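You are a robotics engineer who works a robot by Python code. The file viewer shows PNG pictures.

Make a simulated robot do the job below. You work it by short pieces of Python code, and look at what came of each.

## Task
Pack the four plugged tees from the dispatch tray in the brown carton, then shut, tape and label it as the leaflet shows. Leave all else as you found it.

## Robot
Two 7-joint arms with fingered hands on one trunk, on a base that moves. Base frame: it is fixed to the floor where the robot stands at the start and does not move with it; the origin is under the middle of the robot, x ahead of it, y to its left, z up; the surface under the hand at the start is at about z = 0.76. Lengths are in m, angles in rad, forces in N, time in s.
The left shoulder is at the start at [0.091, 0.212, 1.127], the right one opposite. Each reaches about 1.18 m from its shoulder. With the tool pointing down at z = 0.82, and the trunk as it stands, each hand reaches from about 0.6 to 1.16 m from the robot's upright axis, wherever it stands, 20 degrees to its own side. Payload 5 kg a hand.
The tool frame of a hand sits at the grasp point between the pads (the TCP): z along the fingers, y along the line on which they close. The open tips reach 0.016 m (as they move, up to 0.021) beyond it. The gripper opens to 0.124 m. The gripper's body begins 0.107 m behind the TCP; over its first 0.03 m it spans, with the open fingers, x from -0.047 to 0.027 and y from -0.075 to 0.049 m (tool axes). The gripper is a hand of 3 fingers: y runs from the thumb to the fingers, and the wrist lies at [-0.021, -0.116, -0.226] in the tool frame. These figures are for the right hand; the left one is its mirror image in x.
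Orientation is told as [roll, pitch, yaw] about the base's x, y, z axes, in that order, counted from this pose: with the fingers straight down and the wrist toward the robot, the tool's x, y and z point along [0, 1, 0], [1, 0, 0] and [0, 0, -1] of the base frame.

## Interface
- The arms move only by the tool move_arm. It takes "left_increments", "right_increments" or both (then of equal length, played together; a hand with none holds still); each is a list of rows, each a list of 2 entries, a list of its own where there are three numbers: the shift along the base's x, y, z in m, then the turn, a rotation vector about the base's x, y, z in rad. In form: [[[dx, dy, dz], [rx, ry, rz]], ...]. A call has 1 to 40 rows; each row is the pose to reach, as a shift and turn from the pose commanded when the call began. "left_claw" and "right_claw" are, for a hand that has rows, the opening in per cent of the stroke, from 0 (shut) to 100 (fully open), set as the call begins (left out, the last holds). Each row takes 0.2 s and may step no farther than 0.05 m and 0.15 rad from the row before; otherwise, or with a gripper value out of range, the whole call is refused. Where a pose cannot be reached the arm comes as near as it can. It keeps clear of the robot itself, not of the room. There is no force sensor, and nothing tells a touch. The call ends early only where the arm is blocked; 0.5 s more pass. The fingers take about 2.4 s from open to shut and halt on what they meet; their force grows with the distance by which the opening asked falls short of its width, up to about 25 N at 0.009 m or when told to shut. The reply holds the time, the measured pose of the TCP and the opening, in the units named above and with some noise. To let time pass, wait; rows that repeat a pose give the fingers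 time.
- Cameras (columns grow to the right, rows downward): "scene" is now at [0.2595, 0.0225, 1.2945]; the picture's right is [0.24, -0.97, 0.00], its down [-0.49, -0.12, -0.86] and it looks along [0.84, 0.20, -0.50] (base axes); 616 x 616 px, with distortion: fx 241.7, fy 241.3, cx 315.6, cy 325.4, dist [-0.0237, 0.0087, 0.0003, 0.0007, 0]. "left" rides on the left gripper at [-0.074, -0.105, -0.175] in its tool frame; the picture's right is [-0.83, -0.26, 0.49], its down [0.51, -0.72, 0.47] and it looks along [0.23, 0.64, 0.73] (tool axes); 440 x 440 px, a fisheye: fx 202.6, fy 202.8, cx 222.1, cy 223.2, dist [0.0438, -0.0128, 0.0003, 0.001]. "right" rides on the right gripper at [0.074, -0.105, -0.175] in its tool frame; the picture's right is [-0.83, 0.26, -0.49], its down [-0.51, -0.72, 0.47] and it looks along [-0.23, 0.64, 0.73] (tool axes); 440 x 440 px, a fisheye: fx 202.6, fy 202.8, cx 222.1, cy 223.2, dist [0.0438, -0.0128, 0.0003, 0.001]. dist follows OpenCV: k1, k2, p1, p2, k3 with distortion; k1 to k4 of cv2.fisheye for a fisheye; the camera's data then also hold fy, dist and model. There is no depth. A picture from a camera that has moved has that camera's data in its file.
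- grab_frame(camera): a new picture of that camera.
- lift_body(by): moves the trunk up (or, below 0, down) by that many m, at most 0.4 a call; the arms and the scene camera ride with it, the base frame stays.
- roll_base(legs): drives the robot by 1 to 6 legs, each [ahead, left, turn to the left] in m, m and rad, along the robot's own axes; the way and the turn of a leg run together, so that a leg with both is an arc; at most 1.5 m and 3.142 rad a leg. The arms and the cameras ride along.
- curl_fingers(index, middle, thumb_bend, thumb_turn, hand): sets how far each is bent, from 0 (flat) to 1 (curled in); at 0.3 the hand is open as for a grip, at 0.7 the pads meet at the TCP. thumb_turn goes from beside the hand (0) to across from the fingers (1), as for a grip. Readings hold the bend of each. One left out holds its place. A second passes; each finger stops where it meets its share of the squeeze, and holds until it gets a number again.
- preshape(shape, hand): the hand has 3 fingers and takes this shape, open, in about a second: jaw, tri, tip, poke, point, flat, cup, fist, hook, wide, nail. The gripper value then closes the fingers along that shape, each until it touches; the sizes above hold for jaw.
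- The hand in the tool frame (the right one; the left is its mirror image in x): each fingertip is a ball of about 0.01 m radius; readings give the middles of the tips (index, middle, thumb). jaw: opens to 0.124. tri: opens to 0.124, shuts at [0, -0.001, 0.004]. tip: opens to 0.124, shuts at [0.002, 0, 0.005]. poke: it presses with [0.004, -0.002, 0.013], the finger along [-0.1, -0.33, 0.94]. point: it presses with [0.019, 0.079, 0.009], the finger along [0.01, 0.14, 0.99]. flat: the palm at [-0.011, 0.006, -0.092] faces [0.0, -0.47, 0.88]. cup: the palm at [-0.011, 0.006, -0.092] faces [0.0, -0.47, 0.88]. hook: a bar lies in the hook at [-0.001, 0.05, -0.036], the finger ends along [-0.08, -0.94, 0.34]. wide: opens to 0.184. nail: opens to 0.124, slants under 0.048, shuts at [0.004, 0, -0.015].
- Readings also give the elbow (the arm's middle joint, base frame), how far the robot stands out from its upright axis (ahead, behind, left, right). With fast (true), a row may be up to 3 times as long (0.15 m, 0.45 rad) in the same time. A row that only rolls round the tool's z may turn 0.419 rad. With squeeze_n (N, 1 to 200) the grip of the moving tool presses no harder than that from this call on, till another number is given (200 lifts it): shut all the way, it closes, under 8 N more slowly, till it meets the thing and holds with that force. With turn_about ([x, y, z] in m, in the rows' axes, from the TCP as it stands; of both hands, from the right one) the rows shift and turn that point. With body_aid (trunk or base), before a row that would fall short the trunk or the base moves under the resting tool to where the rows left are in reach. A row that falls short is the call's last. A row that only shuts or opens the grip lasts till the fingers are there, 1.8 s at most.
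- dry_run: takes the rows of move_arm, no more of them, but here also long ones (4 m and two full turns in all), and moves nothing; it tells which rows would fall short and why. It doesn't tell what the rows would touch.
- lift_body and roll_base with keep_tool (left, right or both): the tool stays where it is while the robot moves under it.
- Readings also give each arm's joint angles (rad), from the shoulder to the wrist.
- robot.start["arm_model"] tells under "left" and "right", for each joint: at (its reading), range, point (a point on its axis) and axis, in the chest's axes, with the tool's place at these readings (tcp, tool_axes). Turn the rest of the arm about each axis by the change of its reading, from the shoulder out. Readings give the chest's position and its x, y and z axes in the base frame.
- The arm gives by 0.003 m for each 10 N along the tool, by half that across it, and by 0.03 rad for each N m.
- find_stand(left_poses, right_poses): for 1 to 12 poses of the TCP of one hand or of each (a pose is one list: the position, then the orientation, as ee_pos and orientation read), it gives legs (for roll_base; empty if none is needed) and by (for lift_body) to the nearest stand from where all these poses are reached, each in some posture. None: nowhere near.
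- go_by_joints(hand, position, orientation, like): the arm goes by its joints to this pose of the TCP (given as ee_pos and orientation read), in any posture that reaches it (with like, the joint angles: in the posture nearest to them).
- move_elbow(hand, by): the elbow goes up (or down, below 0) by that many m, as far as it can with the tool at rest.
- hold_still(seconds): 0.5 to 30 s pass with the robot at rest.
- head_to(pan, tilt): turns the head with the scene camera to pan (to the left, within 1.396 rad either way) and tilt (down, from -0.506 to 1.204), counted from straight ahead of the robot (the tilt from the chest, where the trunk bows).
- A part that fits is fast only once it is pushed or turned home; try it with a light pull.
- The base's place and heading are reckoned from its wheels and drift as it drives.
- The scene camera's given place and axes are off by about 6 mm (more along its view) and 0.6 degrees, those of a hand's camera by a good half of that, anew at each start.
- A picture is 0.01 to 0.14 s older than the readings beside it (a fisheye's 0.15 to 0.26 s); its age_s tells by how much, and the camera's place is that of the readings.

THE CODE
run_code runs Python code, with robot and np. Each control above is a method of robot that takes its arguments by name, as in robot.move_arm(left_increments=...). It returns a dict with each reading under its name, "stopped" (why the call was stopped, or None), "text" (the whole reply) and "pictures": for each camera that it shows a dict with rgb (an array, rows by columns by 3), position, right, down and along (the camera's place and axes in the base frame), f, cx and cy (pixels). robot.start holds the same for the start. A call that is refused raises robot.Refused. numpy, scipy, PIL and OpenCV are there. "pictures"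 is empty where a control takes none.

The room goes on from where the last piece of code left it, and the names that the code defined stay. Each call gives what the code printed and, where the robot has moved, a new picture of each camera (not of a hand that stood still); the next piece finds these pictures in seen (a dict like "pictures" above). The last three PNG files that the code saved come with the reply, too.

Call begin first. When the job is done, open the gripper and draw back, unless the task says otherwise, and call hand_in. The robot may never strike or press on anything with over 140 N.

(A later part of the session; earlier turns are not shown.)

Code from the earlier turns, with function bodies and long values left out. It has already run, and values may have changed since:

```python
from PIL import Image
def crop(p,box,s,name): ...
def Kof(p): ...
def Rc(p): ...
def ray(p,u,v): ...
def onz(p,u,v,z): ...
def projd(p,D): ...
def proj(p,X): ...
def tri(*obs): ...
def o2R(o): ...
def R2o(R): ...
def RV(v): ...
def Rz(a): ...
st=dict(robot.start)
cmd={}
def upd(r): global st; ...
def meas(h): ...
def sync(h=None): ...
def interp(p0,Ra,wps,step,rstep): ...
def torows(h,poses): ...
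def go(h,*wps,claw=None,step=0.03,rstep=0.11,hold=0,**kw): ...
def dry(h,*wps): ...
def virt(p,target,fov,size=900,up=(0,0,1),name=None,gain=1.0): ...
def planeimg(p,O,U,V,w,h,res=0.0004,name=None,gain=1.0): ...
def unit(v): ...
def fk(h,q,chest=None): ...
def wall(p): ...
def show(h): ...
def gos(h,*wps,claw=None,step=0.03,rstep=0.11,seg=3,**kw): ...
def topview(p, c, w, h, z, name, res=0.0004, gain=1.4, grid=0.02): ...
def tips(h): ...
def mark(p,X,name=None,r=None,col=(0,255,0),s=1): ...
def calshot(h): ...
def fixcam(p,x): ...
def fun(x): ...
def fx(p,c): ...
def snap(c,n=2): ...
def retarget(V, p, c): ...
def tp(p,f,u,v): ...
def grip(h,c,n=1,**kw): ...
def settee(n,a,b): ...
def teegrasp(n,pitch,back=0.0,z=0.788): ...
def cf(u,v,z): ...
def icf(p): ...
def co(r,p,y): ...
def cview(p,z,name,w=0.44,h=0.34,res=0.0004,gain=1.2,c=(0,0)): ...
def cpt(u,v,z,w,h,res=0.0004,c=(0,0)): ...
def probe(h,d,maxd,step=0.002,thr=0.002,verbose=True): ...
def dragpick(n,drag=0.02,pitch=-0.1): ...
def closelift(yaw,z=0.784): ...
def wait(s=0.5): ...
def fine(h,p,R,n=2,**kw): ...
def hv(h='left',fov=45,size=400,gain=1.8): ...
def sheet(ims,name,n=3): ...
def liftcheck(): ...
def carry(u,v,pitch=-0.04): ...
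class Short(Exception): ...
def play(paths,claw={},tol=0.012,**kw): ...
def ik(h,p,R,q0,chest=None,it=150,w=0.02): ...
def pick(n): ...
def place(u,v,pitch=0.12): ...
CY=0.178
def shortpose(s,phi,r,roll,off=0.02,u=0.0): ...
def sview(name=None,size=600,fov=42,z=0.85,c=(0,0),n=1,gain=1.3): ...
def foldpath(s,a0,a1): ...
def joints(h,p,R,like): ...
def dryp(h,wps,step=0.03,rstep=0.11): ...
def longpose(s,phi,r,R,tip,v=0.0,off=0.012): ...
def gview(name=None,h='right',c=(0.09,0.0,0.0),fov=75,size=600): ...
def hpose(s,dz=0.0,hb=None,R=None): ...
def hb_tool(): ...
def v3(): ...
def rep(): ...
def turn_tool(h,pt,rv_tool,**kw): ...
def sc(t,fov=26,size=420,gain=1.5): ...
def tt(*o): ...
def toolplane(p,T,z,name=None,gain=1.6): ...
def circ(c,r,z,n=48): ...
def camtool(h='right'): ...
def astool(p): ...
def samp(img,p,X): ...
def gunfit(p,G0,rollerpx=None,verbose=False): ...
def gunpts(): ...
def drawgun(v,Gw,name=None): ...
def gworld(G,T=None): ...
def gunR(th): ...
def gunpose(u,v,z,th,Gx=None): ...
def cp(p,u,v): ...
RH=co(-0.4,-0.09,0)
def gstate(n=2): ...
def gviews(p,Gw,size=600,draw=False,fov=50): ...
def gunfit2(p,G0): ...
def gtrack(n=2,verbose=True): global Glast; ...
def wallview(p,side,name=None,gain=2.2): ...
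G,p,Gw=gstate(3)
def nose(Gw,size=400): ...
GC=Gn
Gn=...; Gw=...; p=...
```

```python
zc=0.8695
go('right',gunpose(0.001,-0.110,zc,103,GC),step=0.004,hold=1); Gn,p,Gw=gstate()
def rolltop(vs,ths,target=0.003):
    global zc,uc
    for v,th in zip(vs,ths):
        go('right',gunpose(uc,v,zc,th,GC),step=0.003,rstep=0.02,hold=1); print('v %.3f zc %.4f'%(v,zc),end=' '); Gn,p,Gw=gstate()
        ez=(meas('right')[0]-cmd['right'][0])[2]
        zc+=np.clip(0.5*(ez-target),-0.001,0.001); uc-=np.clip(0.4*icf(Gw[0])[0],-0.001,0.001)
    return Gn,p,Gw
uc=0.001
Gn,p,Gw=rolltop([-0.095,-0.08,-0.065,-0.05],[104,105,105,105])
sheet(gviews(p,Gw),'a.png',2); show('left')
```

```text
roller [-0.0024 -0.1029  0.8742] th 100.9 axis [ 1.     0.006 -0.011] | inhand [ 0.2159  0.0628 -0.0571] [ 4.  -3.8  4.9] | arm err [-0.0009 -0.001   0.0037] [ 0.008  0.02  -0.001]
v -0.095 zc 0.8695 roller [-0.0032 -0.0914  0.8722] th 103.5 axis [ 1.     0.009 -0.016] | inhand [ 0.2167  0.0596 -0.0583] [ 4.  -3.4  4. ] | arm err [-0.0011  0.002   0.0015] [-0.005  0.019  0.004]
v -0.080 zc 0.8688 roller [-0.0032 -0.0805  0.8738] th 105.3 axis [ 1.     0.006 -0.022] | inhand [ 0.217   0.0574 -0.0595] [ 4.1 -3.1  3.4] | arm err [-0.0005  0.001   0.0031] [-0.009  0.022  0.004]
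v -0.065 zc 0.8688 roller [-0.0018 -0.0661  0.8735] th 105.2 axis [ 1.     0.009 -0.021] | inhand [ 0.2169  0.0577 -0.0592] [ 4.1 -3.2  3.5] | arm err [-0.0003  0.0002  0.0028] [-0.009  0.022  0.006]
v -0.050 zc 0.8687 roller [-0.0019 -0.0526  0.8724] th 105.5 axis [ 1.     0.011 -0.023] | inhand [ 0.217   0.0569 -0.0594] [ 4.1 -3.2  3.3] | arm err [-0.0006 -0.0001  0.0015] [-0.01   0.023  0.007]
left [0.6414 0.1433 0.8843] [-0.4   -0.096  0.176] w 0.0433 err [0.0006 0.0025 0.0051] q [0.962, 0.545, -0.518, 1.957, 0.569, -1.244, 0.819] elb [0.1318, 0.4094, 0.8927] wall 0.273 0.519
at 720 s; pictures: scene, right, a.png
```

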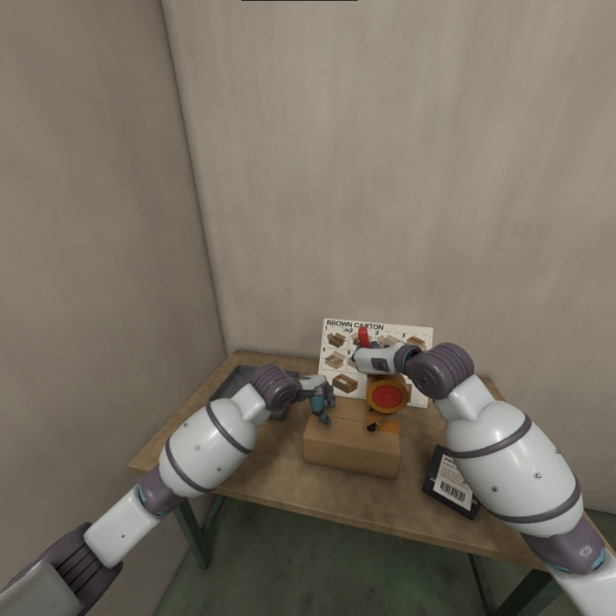

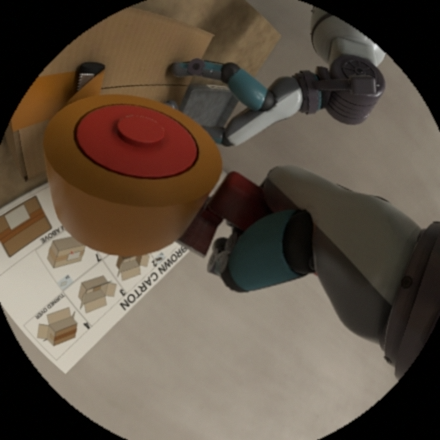

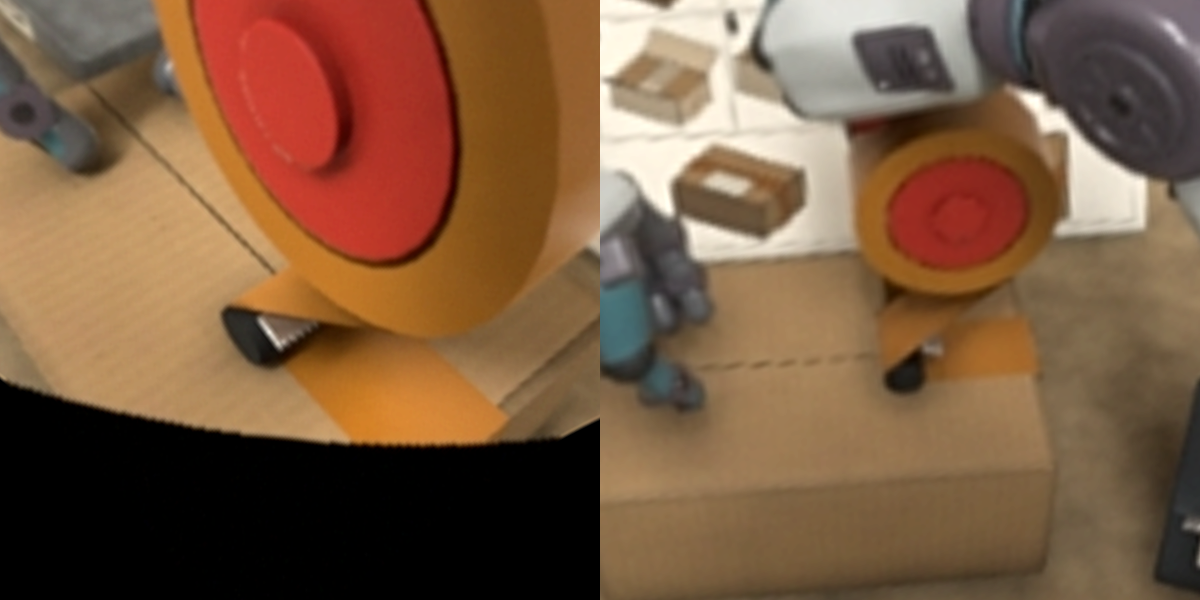

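```python
Gn,p,Gw=rolltop([-0.035,-0.02,-0.005,0.008],[104,103,102,101])
ims=gviews(p,Gw)
q=cmd['left'][0]
go('left',(q+[0,0,0.008],RH),(q+Rz(CY)@[0,0.03,0.03],RH),step=0.006); wait(); Gn,p,Gw=gstate()
gos('left',(q+Rz(CY)@[-0.02,0.15,0.06],RH),([0.62,0.50,1.0],o2R([-0.1,-0.1,0.3])),seg=4); show('left')
Gn,p,Gw=gstate(); ims+=gviews(p,Gw); sheet(ims,'a.png',2)
```

```text
v -0.035 zc 0.8680 roller [-0.0012 -0.0391  0.8722] th 105.3 axis [ 1.     0.013 -0.025] | inhand [ 0.2173  0.0555 -0.0602] [ 4.1 -3.   2.9] | arm err [-0.0004  0.0015  0.0019] [-0.016  0.022  0.01 ]
v -0.020 zc 0.8674 roller [-0.0008 -0.0244  0.8734] th 103.9 axis [ 1.     0.009 -0.026] | inhand [ 0.2173  0.0556 -0.0602] [ 4.2 -3.   3. ] | arm err [-0.0001 -0.0002  0.0036] [-0.011  0.024  0.009]
v -0.005 zc 0.8677 roller [-0.0007 -0.0108  0.8717] th 103.2 axis [ 1.     0.009 -0.024] | inhand [ 0.2173  0.0548 -0.0602] [ 4.1 -3.   2.8] | arm err [-0.0006 -0.001   0.0017] [-0.011  0.022  0.007]
v 0.008 zc 0.8670 roller [-0.0017 -0.0004  0.8714] th 102.5 axis [ 1.     0.011 -0.028] | inhand [ 0.2175  0.054  -0.0608] [ 4.1 -2.8  2.5] | arm err [-0.0013 -0.0019  0.0019] [-0.013  0.022  0.01 ]
roller [-0.0018  0.0003  0.8714] th 102.4 axis [ 0.999  0.011 -0.03 ] | inhand [ 0.2174  0.0545 -0.0607] [ 4.1 -2.9  2.7] | arm err [-0.0008 -0.0018  0.0017] [-0.014  0.025  0.009]
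elbow near wall [0.0684, 0.5276, 0.9778] 0.14718199680000013
left [0.6194 0.5027 0.9987] [-0.105 -0.1    0.303] w 0.0449 err [-0.0006  0.0027 -0.0013] q [1.028, 0.785, -0.115, 1.77, 0.738, -1.445, 0.375] elb [0.1004, 0.5107, 0.9733] wall 0.169 0.241
roller [-0.001   0.005   0.8722] th 102.0 axis [ 1.     0.009 -0.029] | inhand [ 0.2171  0.0555 -0.0605] [ 4.2 -2.9  2.9] | arm err [-0.0001  0.0015  0.0025] [-0.012  0.026  0.009]
at 733 s; pictures: scene, right, left, a.png
```

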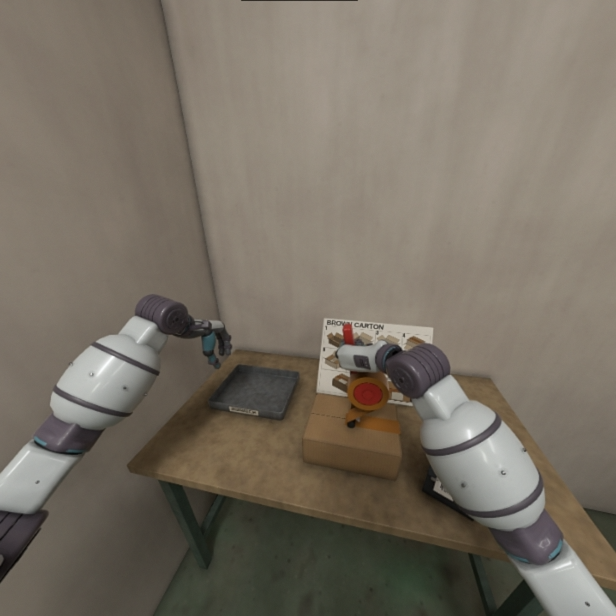

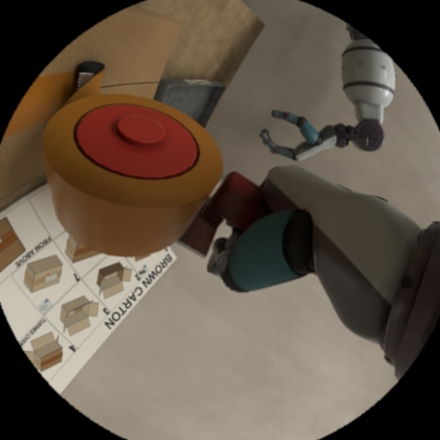

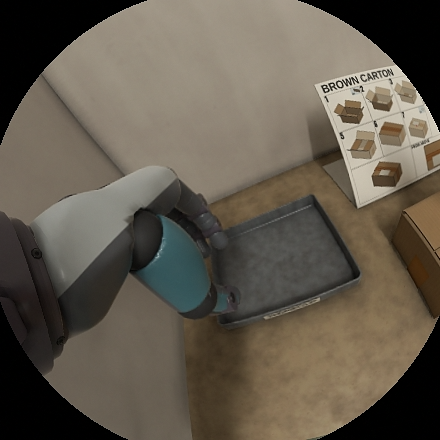

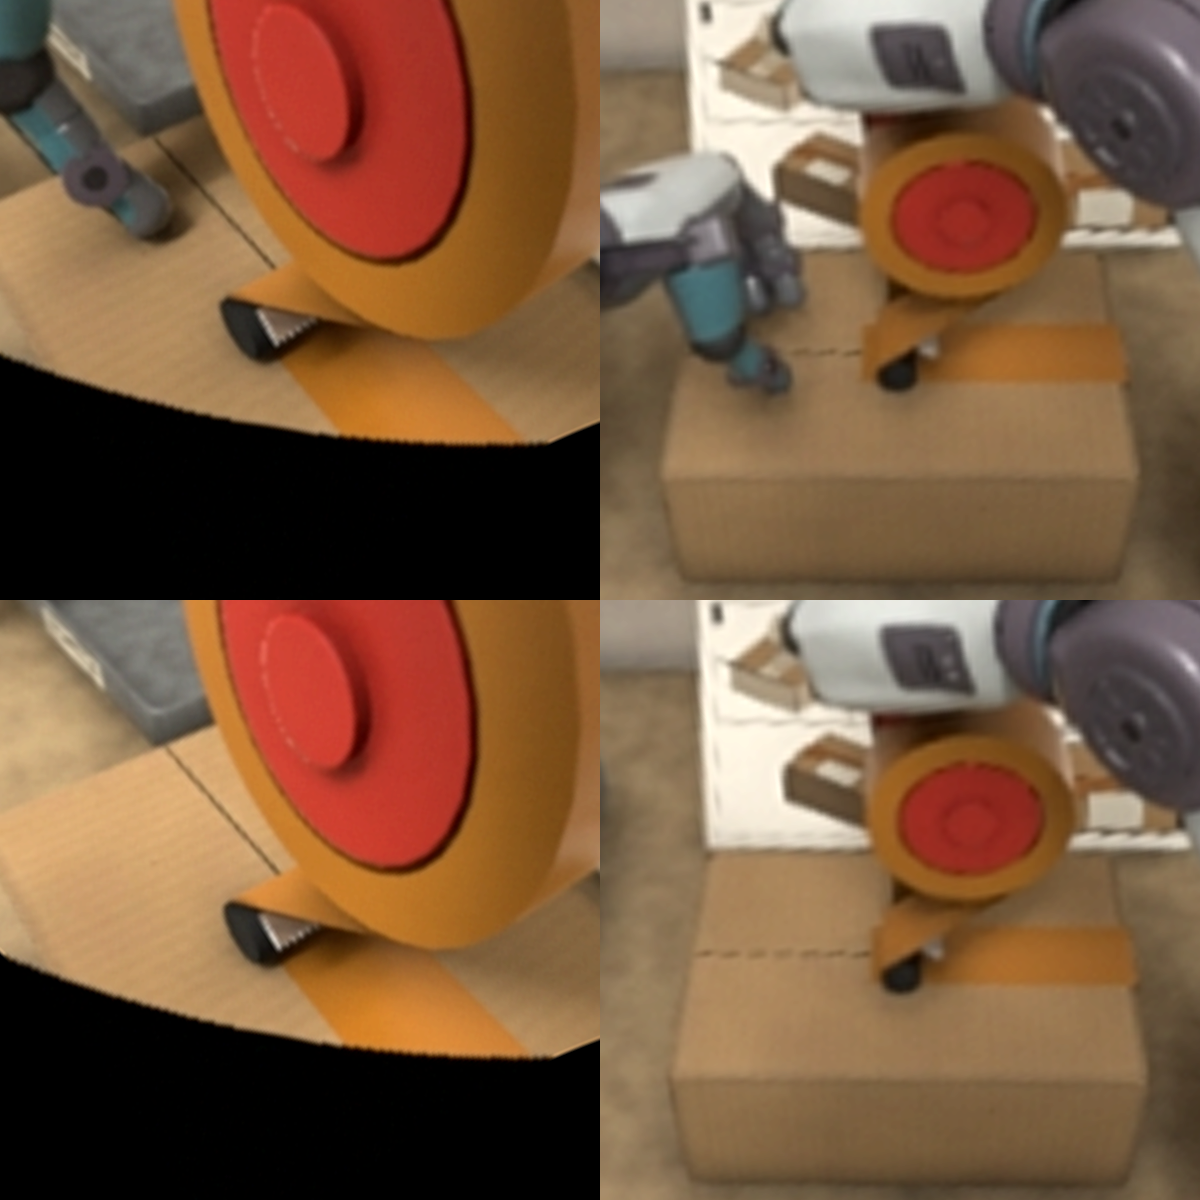

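```python
import inspect
print(zc,uc,GC)
show('left');show('right')
```

```text
0.8665129021172374 0.006207329580790173 (array([ 0.2173,  0.0568, -0.0594]), array([[ 0.9969, -0.0593, -0.0521],
       [ 0.0553,  0.9956, -0.0761],
       [ 0.0564,  0.0729,  0.9957]]))
left [0.6194 0.5027 0.9987] [-0.105 -0.1    0.303] w 0.0449 err [-0.0006  0.0027 -0.0013] q [1.028, 0.785, -0.115, 1.77, 0.738, -1.445, 0.375] elb [0.1004, 0.5107, 0.9733] wall 0.169 0.241
right [0.73   0.0967 1.0895] [-1.472  0.256  1.843] w 0.0403 err [-0.0003  0.0015  0.0025] q [1.114, 0.337, -0.557, 1.981, 0.583, -0.939, -1.56] elb [0.3492, -0.3586, 0.8952]
at 733 s; pictures: none, as the robot has not moved
```

```python
gos('left',(np.array([0.76,0.58,1.08]),o2R([0,0.2,0.25])))
show('left')
wait(0.5)
Gn,p,Gw=gstate()
L=snap('left',2)
ims=gviews(p,Gw)+[virt(L,cf(0,0.08,0.86),50,600,gain=1.5)['rgb']]
sheet(ims,'a.png',3)
```

```text
left [0.7614 0.5827 1.0803] [0.002 0.2   0.256] w 0.0449 err [0.0014 0.0027 0.0003] q [1.733, 0.571, -0.433, 0.867, 0.661, -1.585, -0.012] elb [0.3005, 0.4613, 1.1505] wall 0.258 0.199
roller [-0.0016  0.0077  0.8722] th 101.3 axis [ 0.999  0.012 -0.032] | inhand [ 0.2169  0.0569 -0.0609] [ 4.  -2.8  3.3] | arm err [-0.0002  0.0014  0.0026] [-0.005  0.025  0.009]
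at 737 s; pictures: scene, left, a.png
```

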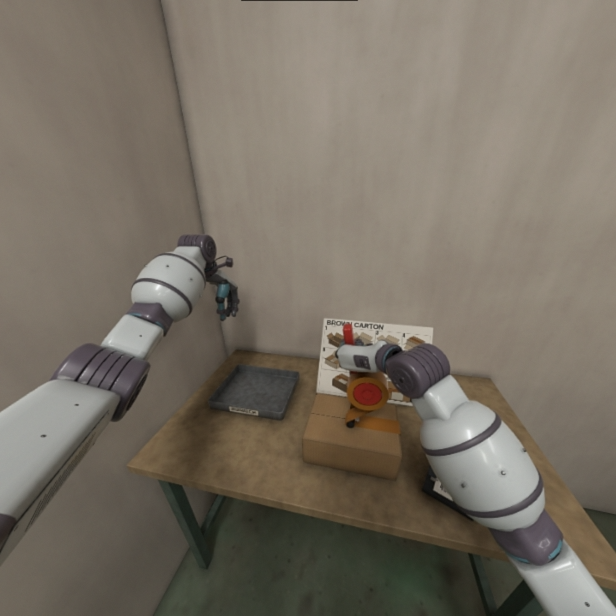

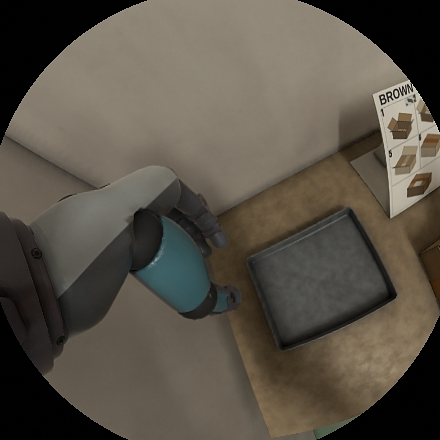

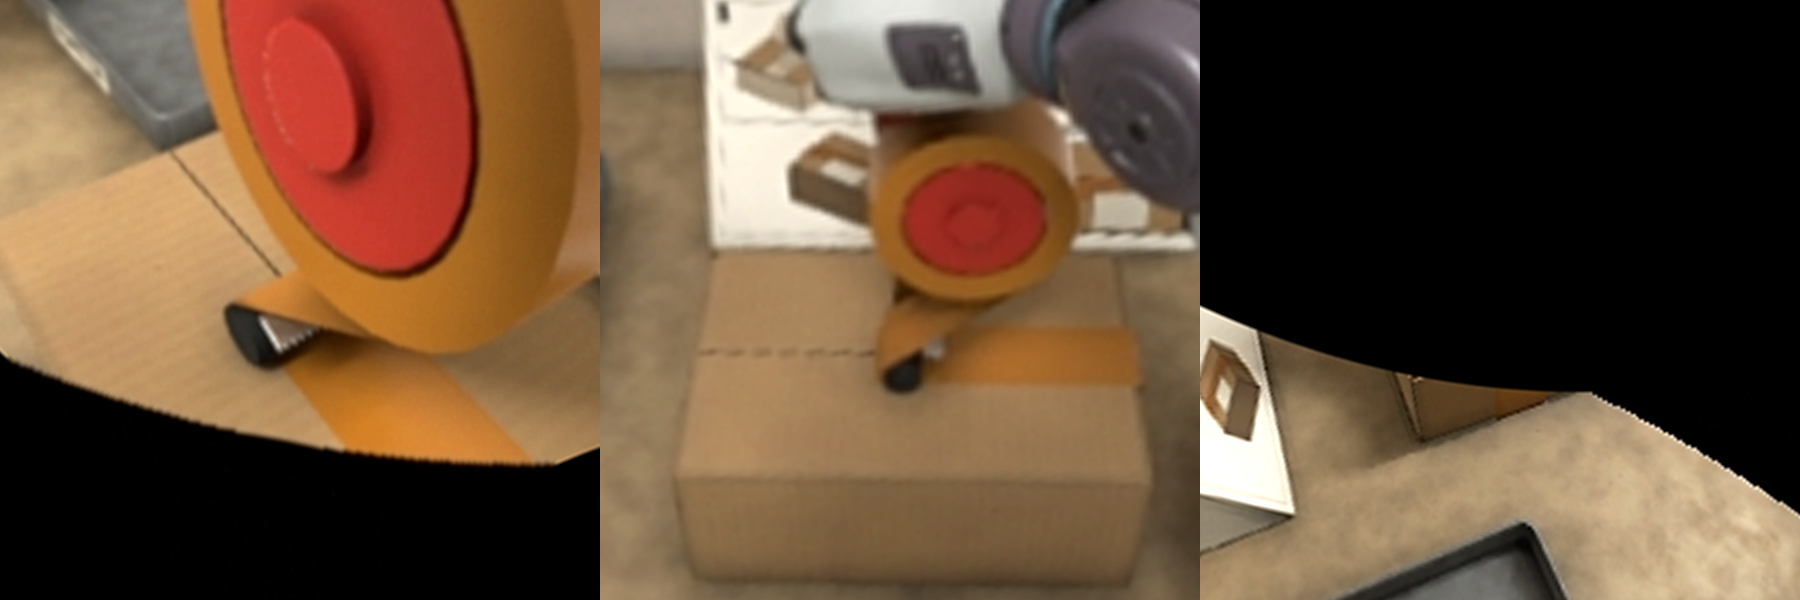

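```python
Gn,p,Gw=rolltop([0.02,0.035,0.05,0.065],[103,107,112,117])
show('right')
sheet(gviews(p,Gw),'a.png',2)
```

```text
v 0.020 zc 0.8665 roller [-0.0028  0.0152  0.8725] th 104.2 axis [ 0.999  0.009 -0.034] | inhand [ 0.2174  0.0542 -0.0618] [ 4.1 -2.5  2.6] | arm err [-0.0018  0.0002  0.0032] [-0.008  0.024  0.009]
v 0.035 zc 0.8666 roller [-0.0016  0.0276  0.8729] th 108.9 axis [ 0.999 -0.002 -0.038] | inhand [ 0.2177  0.0523 -0.0626] [ 4.2 -2.3  2.1] | arm err [-0.0005 -0.0002  0.0025] [-0.012  0.026  0.001]
v 0.050 zc 0.8663 roller [-0.0005  0.0419  0.8729] th 114.6 axis [ 0.999 -0.01  -0.041] | inhand [ 0.218   0.0504 -0.0636] [ 4.4 -2.   1.6] | arm err [0.0008 0.0011 0.0013] [-0.014  0.026 -0.001]
v 0.065 zc 0.8655 roller [0.0018 0.0542 0.8737] th 120.3 axis [ 0.999 -0.014 -0.032] | inhand [ 0.2183  0.0485 -0.064 ] [ 4.6 -2.   1. ] | arm err [0.0015 0.0006 0.0018] [-0.018  0.019 -0.001]
right [0.7134 0.2122 1.0779] [-1.451  0.541  1.848] w 0.0407 err [0.0014 0.0009 0.0018] q [1.323, 0.222, -0.848, 1.854, 0.37, -1.112, -1.471] elb [0.4099, -0.2859, 0.9494]
at 747 s; pictures: scene, right, a.png
```

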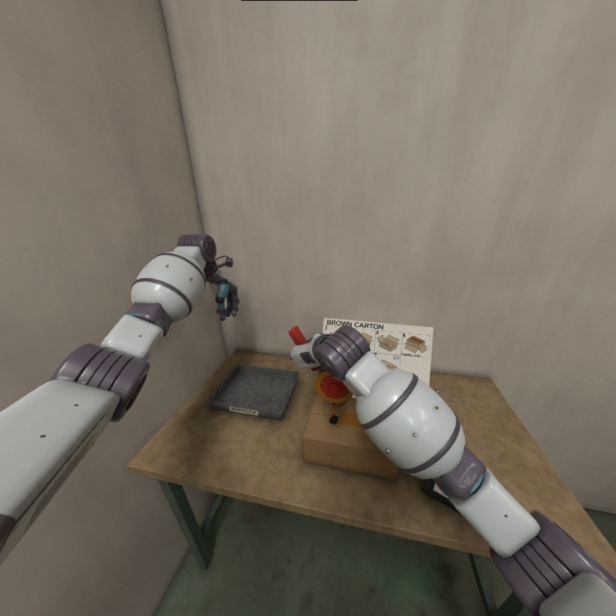

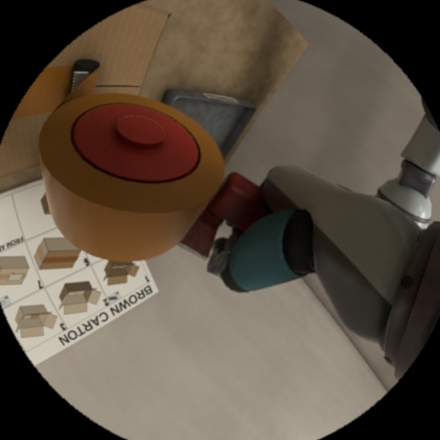

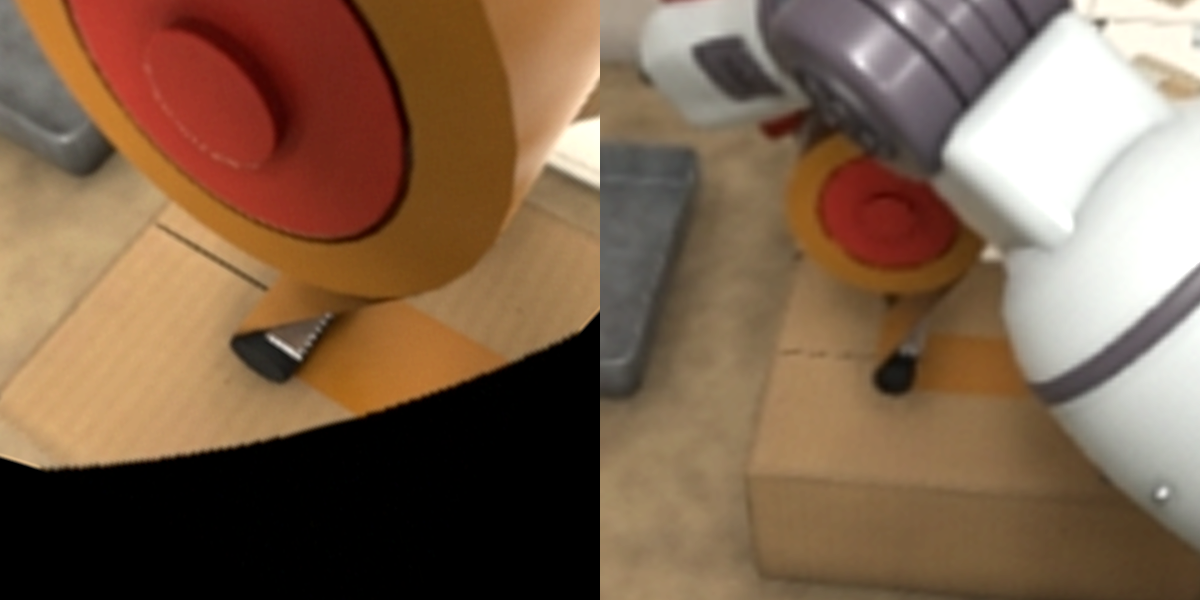

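```python
Gn,p,Gw=rolltop([0.08,0.095,0.11],[121,125,129])
show('right')
sheet(gviews(p,Gw),'a.png',2)
for pos,ori in [((0.84,0.55,1.02),(-0.2,0.2,-0.2)),((0.86,0.55,1.0),(-0.3,0.2,-0.3)),((0.88,0.55,1.0),(-0.4,0.3,0.0))]:
    R=o2R(ori); cam=np.array(pos)+R@[-0.074,-0.105,-0.175]; al=R@[0.23,0.64,0.73]
    d=unit(cf(0,0.131,0.83)-cam)
    print(pos,ori,cam.round(3),np.degrees(np.arccos(d@unit(al))))
```

```text
v 0.080 zc 0.8649 roller [0.0003 0.0708 0.8731] th 124.0 axis [ 0.999 -0.013 -0.032] | inhand [ 0.2183  0.0486 -0.0642] [ 4.7 -1.9  1.1] | arm err [0.0005 0.0012 0.0014] [-0.013  0.018  0.003]
v 0.095 zc 0.8641 roller [0.0015 0.0844 0.8736] th 128.3 axis [ 1.    -0.009 -0.024] | inhand [ 0.2183  0.0482 -0.0641] [ 4.6 -2.   1. ] | arm err [0.0002 0.0004 0.0019] [-0.015  0.013  0.007]
v 0.110 zc 0.8635 roller [0.0004 0.0991 0.8722] th 132.5 axis [ 1.    -0.015 -0.02 ] | inhand [ 0.2183  0.0477 -0.0641] [ 4.8 -2.   0.9] | arm err [-0.0004 -0.      0.0001] [-0.017  0.012  0.003]
right [0.6948 0.297  1.0565] [-1.431  0.749  1.867] w 0.0407 err [-0.0003 -0.0001  0.0001] q [1.417, 0.068, -0.991, 1.696, 0.272, -1.229, -1.499] elb [0.4214, -0.2051, 0.9787] 
(0.84, 0.55, 1.02) (-0.2, 0.2, -0.2) [0.768 0.526 1.223] 57.73997029088067
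(0.86, 0.55, 1.0) (-0.3, 0.2, -0.3) [0.792 0.551 1.206] 55.60418292898145
(0.88, 0.55, 1.0) (-0.4, 0.3, 0.0) [0.836 0.55  1.213] 57.81478804050163
at 754 s; pictures: scene, right, a.png
```

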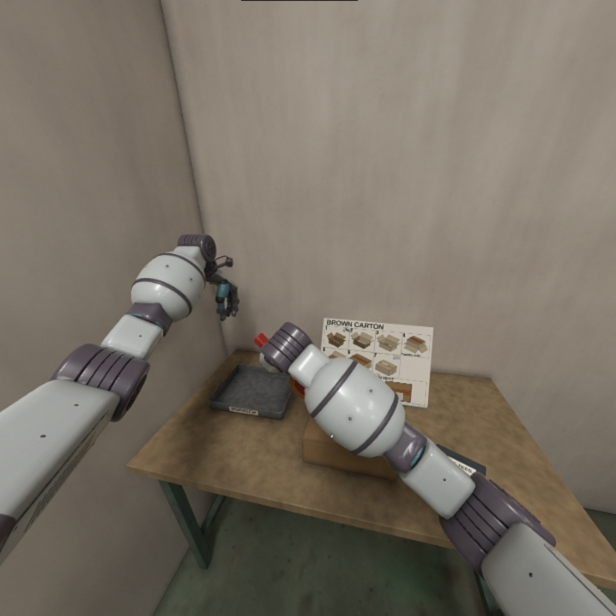

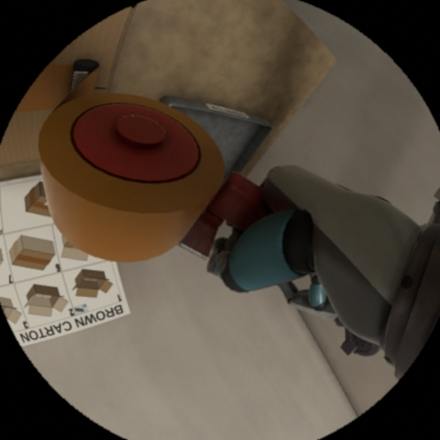

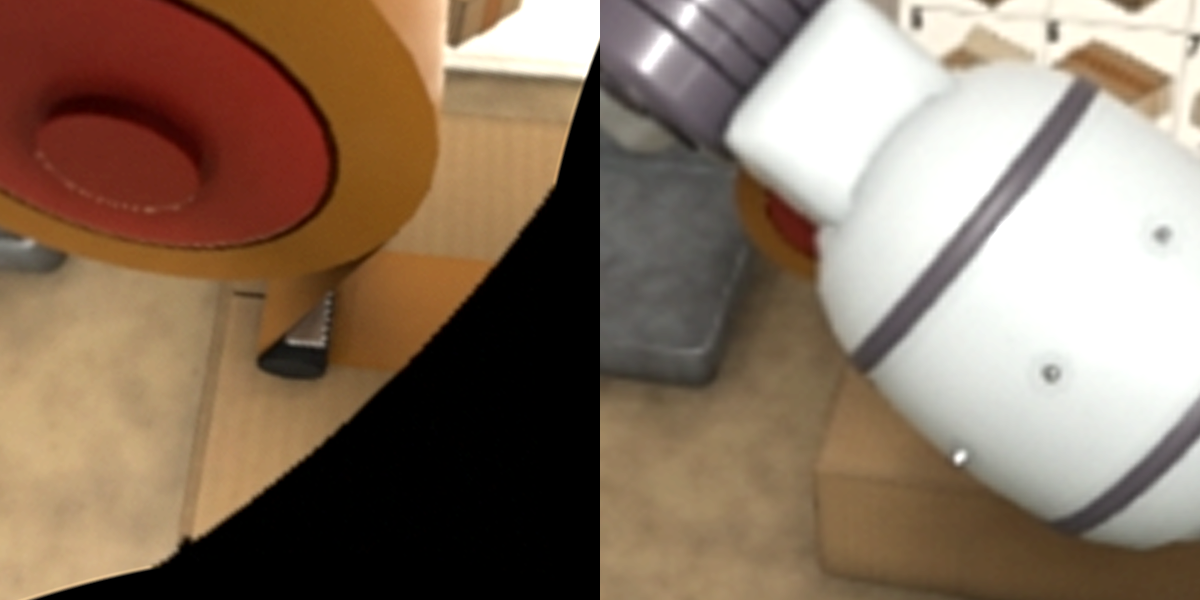

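```python
cview(p,0.865,'a.png',w=0.2,h=0.22,res=0.00025,gain=1.8,c=(0,0.09))
# left camera viewpoints
q0=np.array(st['left_joints']) if 'left_joints' in st else None
print([k for k in st.keys()])
```

```text
['stopped', 'text', 'time_s', 'left_ee_pos', 'left_orientation', 'left_grip_width', 'left_shape', 'left_bend', 'left_fingertips', 'left_joint angles', 'left_elbow', 'right_ee_pos', 'right_orientation', 'right_grip_width', 'right_shape', 'right_bend', 'right_fingertips', 'right_joint angles', 'right_elbow', 'trunk travel left (down, up)', 'robot x, y, heading', 'stands out', 'chest position', 'chest axes', 'head pan, tilt', 'pictures', 'arm_model', "right joints allow a turn about the tool's z of", "left joints allow a turn about the tool's z of", 'stopped in row 15 (left hand)', 'left hand out of reach, approached as far as the arm can', 'right hand out of reach, approached as far as the arm can']
at 754 s; pictures: a.png
```

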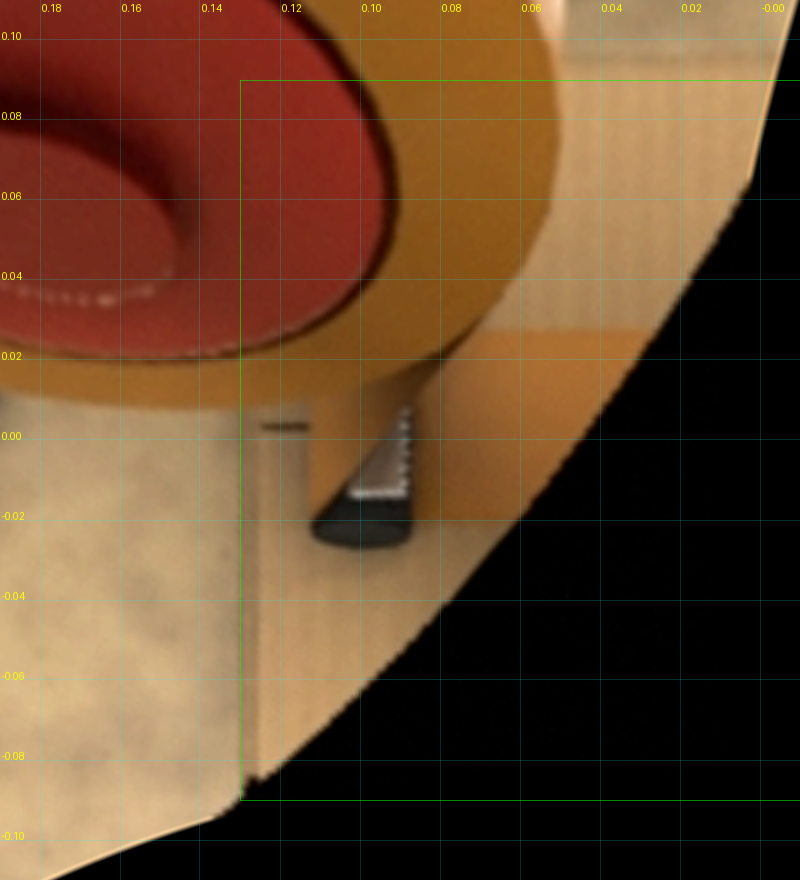

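```python
q0=np.array(st['left_joint angles'])
# right hand sweep
sw=[]
for (v,z,th) in [(0.13,0.88,140),(0.146,0.87,158),(0.146,0.81,158),(0.146,0.81,125)]:
    P,R=gunpose(0,v,z,th,Gn)
    for o in ([0,0,0],[0,0.06,-0.05],[-0.08,0.02,-0.06],[-0.02,-0.116,-0.226],[0.074,-0.105,-0.175]):
        sw.append(P+R@o)
    print(icf(P).round(3),[icf(P+R@o).round(2) for o in ([-0.08,0.02,-0.06],[-0.02,-0.116,-0.226],[0.074,-0.105,-0.175])])
sw=np.array(sw)
res=[]
rng=np.random.default_rng(0)
for i in range(1500):
    pos=np.array([rng.uniform(0.75,0.98),rng.uniform(0.35,0.62),rng.uniform(0.88,1.1)])
    ori=(rng.uniform(-0.8,0.1),rng.uniform(-0.3,0.5),rng.uniform(-0.9,0.3))
    R=o2R(ori); cam=pos+R@[-0.074,-0.105,-0.175]; al=R@[0.23,0.64,0.73]
    d=unit(cf(0,0.131,0.83)-cam); a=np.degrees(np.arccos(d@unit(al)))
    if a>50 or icf(pos)[0]>0.33: continue
    q,e,pts=ik('left',pos,R,q0,it=60)
    if e>0.002 or wall(pts[3])<0.18: continue
    hp=np.vstack([pos,cam,pos+R@[0,0,-0.1],pts[6],(pts[6]+pts[3])/2,0.75*pts[6]+0.25*pts[3]])
    cl=np.min(np.linalg.norm(hp[:,None]-sw[None],axis=2))
    if cl<0.22: continue
    res.append((np.linalg.norm(cf(0,0.131,0.83)-cam),a,cl,pos.round(3),np.round(ori,2),icf(cam).round(2),q.round(2),wall(pts[3])))
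res.sort(key=lambda r:r[0])
for r in res[:10]: print(r)
```

```text
[0.075 0.271 1.049] [array([0.02, 0.34, 1.09]), array([-0.14,  0.21,  1.17]), array([-0.09,  0.14,  1.1 ])]
[0.075 0.332 0.987] [array([0.02, 0.41, 1.  ]), array([-0.14,  0.31,  1.12]), array([-0.09,  0.23,  1.07])]
[0.075 0.332 0.927] [array([0.02, 0.41, 0.94]), array([-0.14,  0.31,  1.06]), array([-0.09,  0.23,  1.01])]
[0.075 0.239 1.01 ] [array([0.02, 0.3 , 1.07]), array([-0.14,  0.15,  1.11]), array([-0.09,  0.1 ,  1.02])]
at 754 s; pictures: none, as the robot has not moved
```

```python
res=[]; cnt=np.zeros(4)
for i in range(6000):
    pos=np.array([rng.uniform(0.7,0.95),rng.uniform(0.4,0.66),rng.uniform(0.88,1.15)])
    ori=(rng.uniform(-0.8,0.1),rng.uniform(-0.1,0.7),rng.uniform(-0.9,0.3))
    R=o2R(ori); cam=pos+R@[-0.074,-0.105,-0.175]; al=R@[0.23,0.64,0.73]
    d=unit(cf(0,0.131,0.85)-cam); a=np.degrees(np.arccos(d@unit(al)))
    if a>54 or icf(pos)[0]>0.33: continue
    cnt[0]+=1
    hp=np.vstack([pos,cam,pos+R@[0,0,-0.1]])
    if np.min(np.linalg.norm(hp[:,None]-sw[None],axis=2))<0.19: continue
    cnt[1]+=1
    if cnt[1]>500: break
    q,e,pts=ik('left',pos,R,q0,it=50)
    if e>0.002: continue
    cnt[2]+=1
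    if wall(pts[3])<0.17: continue
    cnt[3]+=1
    hp=np.vstack([pos,cam,pos+R@[0,0,-0.1],pts[6],(pts[6]+pts[3])/2,0.75*pts[6]+0.25*pts[3]])
    cl=np.min(np.linalg.norm(hp[:,None]-sw[None],axis=2))
    res.append((round(np.linalg.norm(cf(0,0.131,0.83)-cam),3),round(a),round(cl,3),pos.round(3),np.round(ori,2),icf(cam).round(2),q.round(2),round(wall(pts[3]),3)))
res.sort(key=lambda r:r[0]); print(cnt)
for r in res[:14]: print(r)
```

```text
[923. 501.  19.  19.]
(np.float64(0.558), 50, np.float64(0.203), array([0.76 , 0.554, 1.105]), array([ 0.08,  0.24, -0.52]), array([0.09, 0.43, 1.29]), array([ 1.85,  0.53, -0.49,  0.72,  0.89, -1.67, -0.8 ]), np.float64(0.277))
(np.float64(0.567), 52, np.float64(0.192), array([0.772, 0.555, 1.06 ]), array([-0.46,  0.15,  0.09]), array([0.13, 0.47, 1.26]), array([ 1.72,  0.54, -0.23,  0.66,  0.95, -1.55, -0.12]), np.float64(0.264))
(np.float64(0.57), 52, np.float64(0.209), array([0.819, 0.51 , 1.101]), array([-0.29,  0.11, -0.17]), array([0.16, 0.41, 1.3 ]), array([ 2.05,  0.38, -0.37,  0.18,  0.89, -1.46, -0.54]), np.float64(0.337))
(np.float64(0.572), 52, np.float64(0.191), array([0.781, 0.537, 1.086]), array([-0.33,  0.25,  0.14]), array([0.15, 0.42, 1.3 ]), array([ 1.82,  0.5 , -0.33,  0.63,  0.82, -1.61, -0.05]), np.float64(0.285))
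(np.float64(0.573), 50, np.float64(0.196), array([0.775, 0.506, 1.129]), array([-0.25,  0.02, -0.17]), array([0.09, 0.42, 1.32]), array([ 1.74,  0.54, -0.29,  0.86,  0.98, -1.61, -0.3 ]), np.float64(0.269))
(np.float64(0.582), 53, np.float64(0.196), array([0.761, 0.528, 1.13 ]), array([-0.27,  0.17,  0.29]), array([0.12, 0.4 , 1.33]), array([ 1.7 ,  0.56, -0.3 ,  0.98,  0.78, -1.66,  0.19]), np.float64(0.258))
(np.float64(0.59), 51, np.float64(0.196), array([0.795, 0.531, 1.097]), array([-0.58,  0.11,  0.11]), array([0.14, 0.47, 1.29]), array([ 1.76,  0.51, -0.17,  0.63,  0.98, -1.53, -0.07]), np.float64(0.276))
(np.float64(0.603), 48, np.float64(0.206), array([0.726, 0.569, 1.15 ]), array([ 0.02,  0.45, -0.2 ]), array([0.11, 0.41, 1.35]), array([ 2.  ,  0.49, -0.57,  0.54,  0.74, -1.8 , -0.53]), np.float64(0.297))
(np.float64(0.606), 49, np.float64(0.225), array([0.761, 0.571, 1.135]), array([-0.07,  0.06, -0.43]), array([0.08, 0.48, 1.32]), array([ 1.88,  0.55, -0.37,  0.63,  0.97, -1.63, -0.73]), np.float64(0.266))
(np.float64(0.614), 41, np.float64(0.194), array([0.738, 0.55 , 1.133]), array([-0.22,  0.21, -0.38]), array([0.1 , 0.46, 1.34]), array([ 1.94,  0.51, -0.4 ,  0.52,  0.94, -1.75, -0.62]), np.float64(0.281))
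(np.float64(0.615), 40, np.float64(0.196), array([0.711, 0.618, 1.083]), array([ 0.05,  0.02, -0.86]), array([0.03, 0.57, 1.26]), array([ 1.81,  0.63, -0.36,  0.62,  1.14, -1.72, -1.24]), np.float64(0.232))
(np.float64(0.625), 39, np.float64(0.201), array([0.738, 0.558, 1.138]), array([-0.18,  0.1 , -0.58]), array([0.08, 0.49, 1.33]), array([ 1.97,  0.51, -0.38,  0.44,  1.01, -1.75, -0.87]), np.float64(0.281))
(np.float64(0.625), 42, np.float64(0.198), array([0.724, 0.572, 1.123]), array([-0.34,  0.17, -0.22]), array([0.09, 0.5 , 1.33]), array([ 1.88,  0.57, -0.32,  0.57,  0.98, -1.74, -0.45]), np.float64(0.257))
(np.float64(0.627), 50, np.float64(0.231), array([0.715, 0.64 , 1.121]), array([-0.01,  0.37, -0.4 ]), array([0.09, 0.51, 1.32]), array([ 2.12,  0.47, -0.56,  0.16,  0.77, -1.62, -0.94]), np.float64(0.303))
at 754 s; pictures: none, as the robot has not moved
```

```python
gos('left',(np.array([0.745,0.565,1.105]),o2R([-0.1,0.15,-0.4])))
show('left')
# re-base commands on the present in-hand pose
def rebase():
    global GC,zc,uc,vc,thc
    Gn,p,Gw=gstate(3); GC=Gn
    P,R=cmd['right']; r=icf(P+R@Gn[0]); Rr_=Rz(CY).T@R@Gn[1]
    uc,vc,zc=r; thc=np.degrees(np.arctan2(-Rr_[2,0],Rr_[1,0]))
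    print('cmd roller',r.round(4),'th %.1f'%thc,'axis',Rr_[:,2].round(3))
rebase()
def lview(size=600,fov=24): return virt(snap('left',2),cf(0,0.131,0.84),fov,size,gain=1.8)['rgb']
Image.fromarray(lview()).save('a.png')
```

```text
left [0.747  0.5663 1.1047] [-0.098  0.144 -0.397] w 0.0449 err [ 0.002   0.0013 -0.0003] q [1.833, 0.548, -0.365, 0.667, 0.934, -1.676, -0.67] elb [0.3131, 0.4502, 1.1904] wall 0.266 0.147
roller [-0.0001  0.0992  0.8725] th 132.4 axis [ 1.    -0.016 -0.023] | inhand [ 0.2183  0.0482 -0.0642] [ 4.8 -1.9  1. ] | arm err [-0.0004 -0.0001  0.0004] [-0.018  0.013  0.003]
cmd roller [0.0025 0.1029 0.869 ] th 131.4 axis [ 1.    -0.019 -0.01 ]
at 757 s; pictures: scene, left, a.png
```

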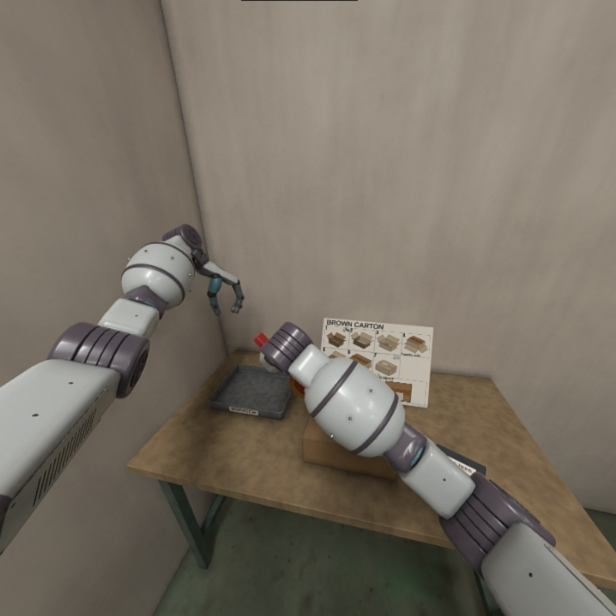

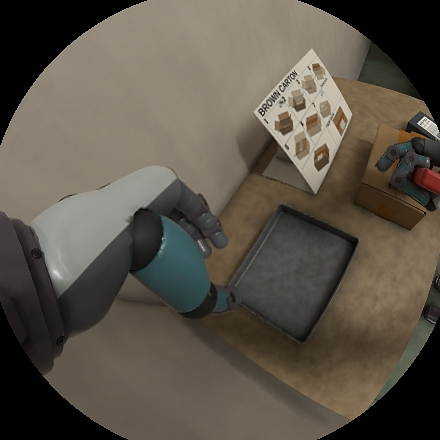

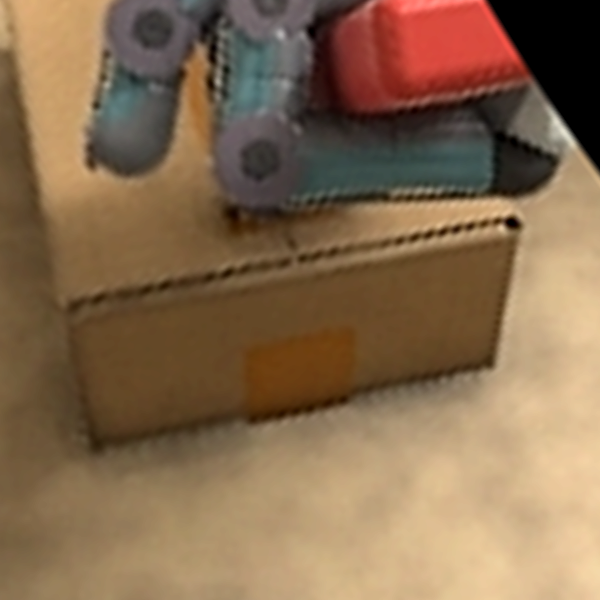

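```python
def gstep(u,v,z,th,step=0.003):
    go('right',gunpose(u,v,z,th,GC),step=step,rstep=0.02,hold=1)
    print('cmd %.4f %.4f %.4f %.0f'%(u,v,z,th),end=' '); return gstate()
uc=0.003
for v,z,th in [(0.112,0.868,135),(0.121,0.8675,139),(0.130,0.8675,143)]:
    Gn,p,Gw=gstep(uc,v,z,th)
show('right')
sheet([virt(p,Gw[0],40,600,gain=1.8)['rgb'],lview()],'a.png',2)
```

```text
cmd 0.0030 0.1120 0.8680 135 roller [-0.0004  0.1079  0.8733] th 136.4 axis [ 1.    -0.004 -0.016] | inhand [ 0.2185  0.0465 -0.0647] [ 4.9 -1.8  0.5] | arm err [0.0002 0.     0.0007] [-0.017  0.017 -0.002]
cmd 0.0030 0.1210 0.8675 139 roller [0.0009 0.116  0.8723] th 140.6 axis [ 1.     0.002 -0.016] | inhand [ 0.2186  0.046  -0.0655] [ 4.8 -1.6  0.4] | arm err [ 0.0004  0.     -0.0003] [-0.017  0.013  0.006]
cmd 0.0030 0.1300 0.8675 143 roller [0.0005 0.1277 0.8731] th 144.0 axis [ 1.    -0.001 -0.018] | inhand [ 0.2184  0.0474 -0.0645] [ 4.8 -1.8  0.8] | arm err [0.0005 0.0004 0.0015] [-0.014  0.018  0.   ]
right [0.6809 0.3602 1.0303] [-1.391  0.947  1.917] w 0.0401 err [0.0005 0.0005 0.0015] q [1.541, -0.03, -1.169, 1.531, 0.284, -1.281, -1.484] elb [0.4374, -0.1531, 1.0313]
at 763 s; pictures: scene, right, a.png
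```

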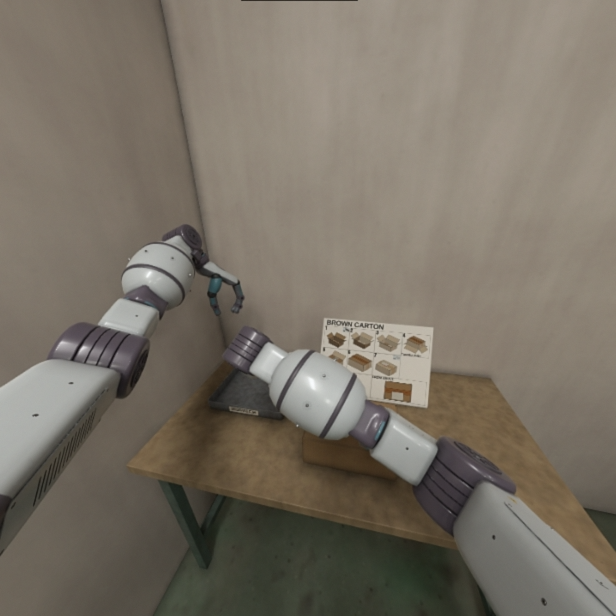

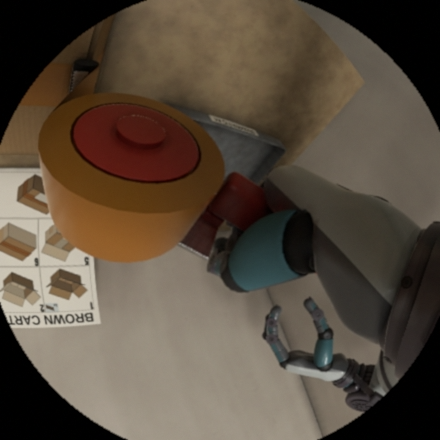

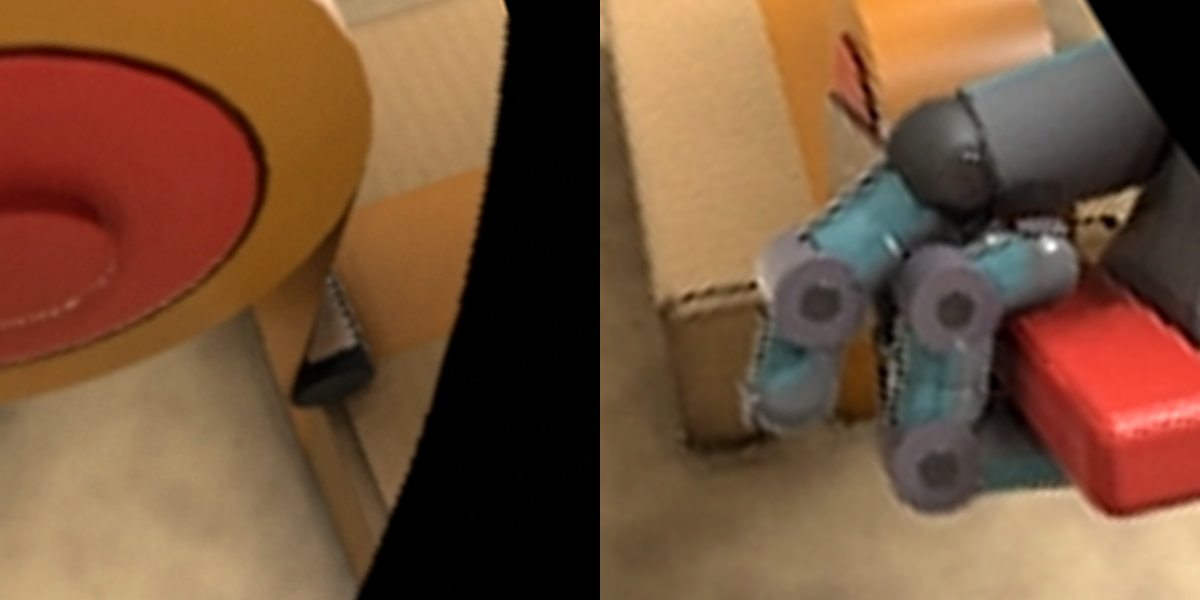

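```python
for v,z,th in [(0.135,0.866,148),(0.139,0.862,152),(0.1405,0.856,156),(0.1405,0.850,158)]:
    Gn,p,Gw=gstep(uc,v,z,th,step=0.002)
show('right')
sheet([virt(p,Gw[0],40,600,gain=1.8)['rgb'],lview(),virt(snap('scene',3),cf(0,0.1,0.83),26,600,gain=1.5)['rgb']],'a.png',3)
```

```text
cmd 0.0030 0.1350 0.8660 148 roller [0.0044 0.148  0.8517] th 143.2 axis [ 1.     0.019 -0.009] | inhand [ 0.2153  0.0652 -0.0605] [ 4.  -2.9  5.5] | arm err [-0.0001  0.0012 -0.0009] [0.003 0.006 0.   ]
cmd 0.0030 0.1390 0.8620 152 roller [0.0041 0.1509 0.8468] th 146.9 axis [ 1.     0.019 -0.009] | inhand [ 0.2151  0.066  -0.0603] [ 3.9 -2.9  5.7] | arm err [-0.0006  0.0002 -0.0001] [ 0.005  0.005 -0.   ]
cmd 0.0030 0.1405 0.8560 156 roller [0.0058 0.1506 0.8413] th 150.9 axis [ 1.     0.023 -0.011] | inhand [ 0.2149  0.0669 -0.0602] [ 3.8 -3.   6. ] | arm err [ 0.0005 -0.0004  0.0013] [0.001 0.004 0.002]
cmd 0.0030 0.1405 0.8500 158 roller [0.0052 0.1503 0.8324] th 152.6 axis [ 1.     0.023 -0.013] | inhand [ 0.2148  0.0674 -0.0603] [ 3.7 -2.9  6.1] | arm err [-0.0005 -0.0007 -0.0001] [0.004 0.003 0.004]
right [0.6717 0.4053 0.9669] [-1.319  1.189  1.987] w 0.0403 err [-0.0004 -0.0008 -0.0001] q [1.808, -0.131, -1.593, 1.319, 0.487, -1.232, -1.306] elb [0.4592, -0.0981, 1.1326]
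at 774 s; pictures: scene, right, a.png
```

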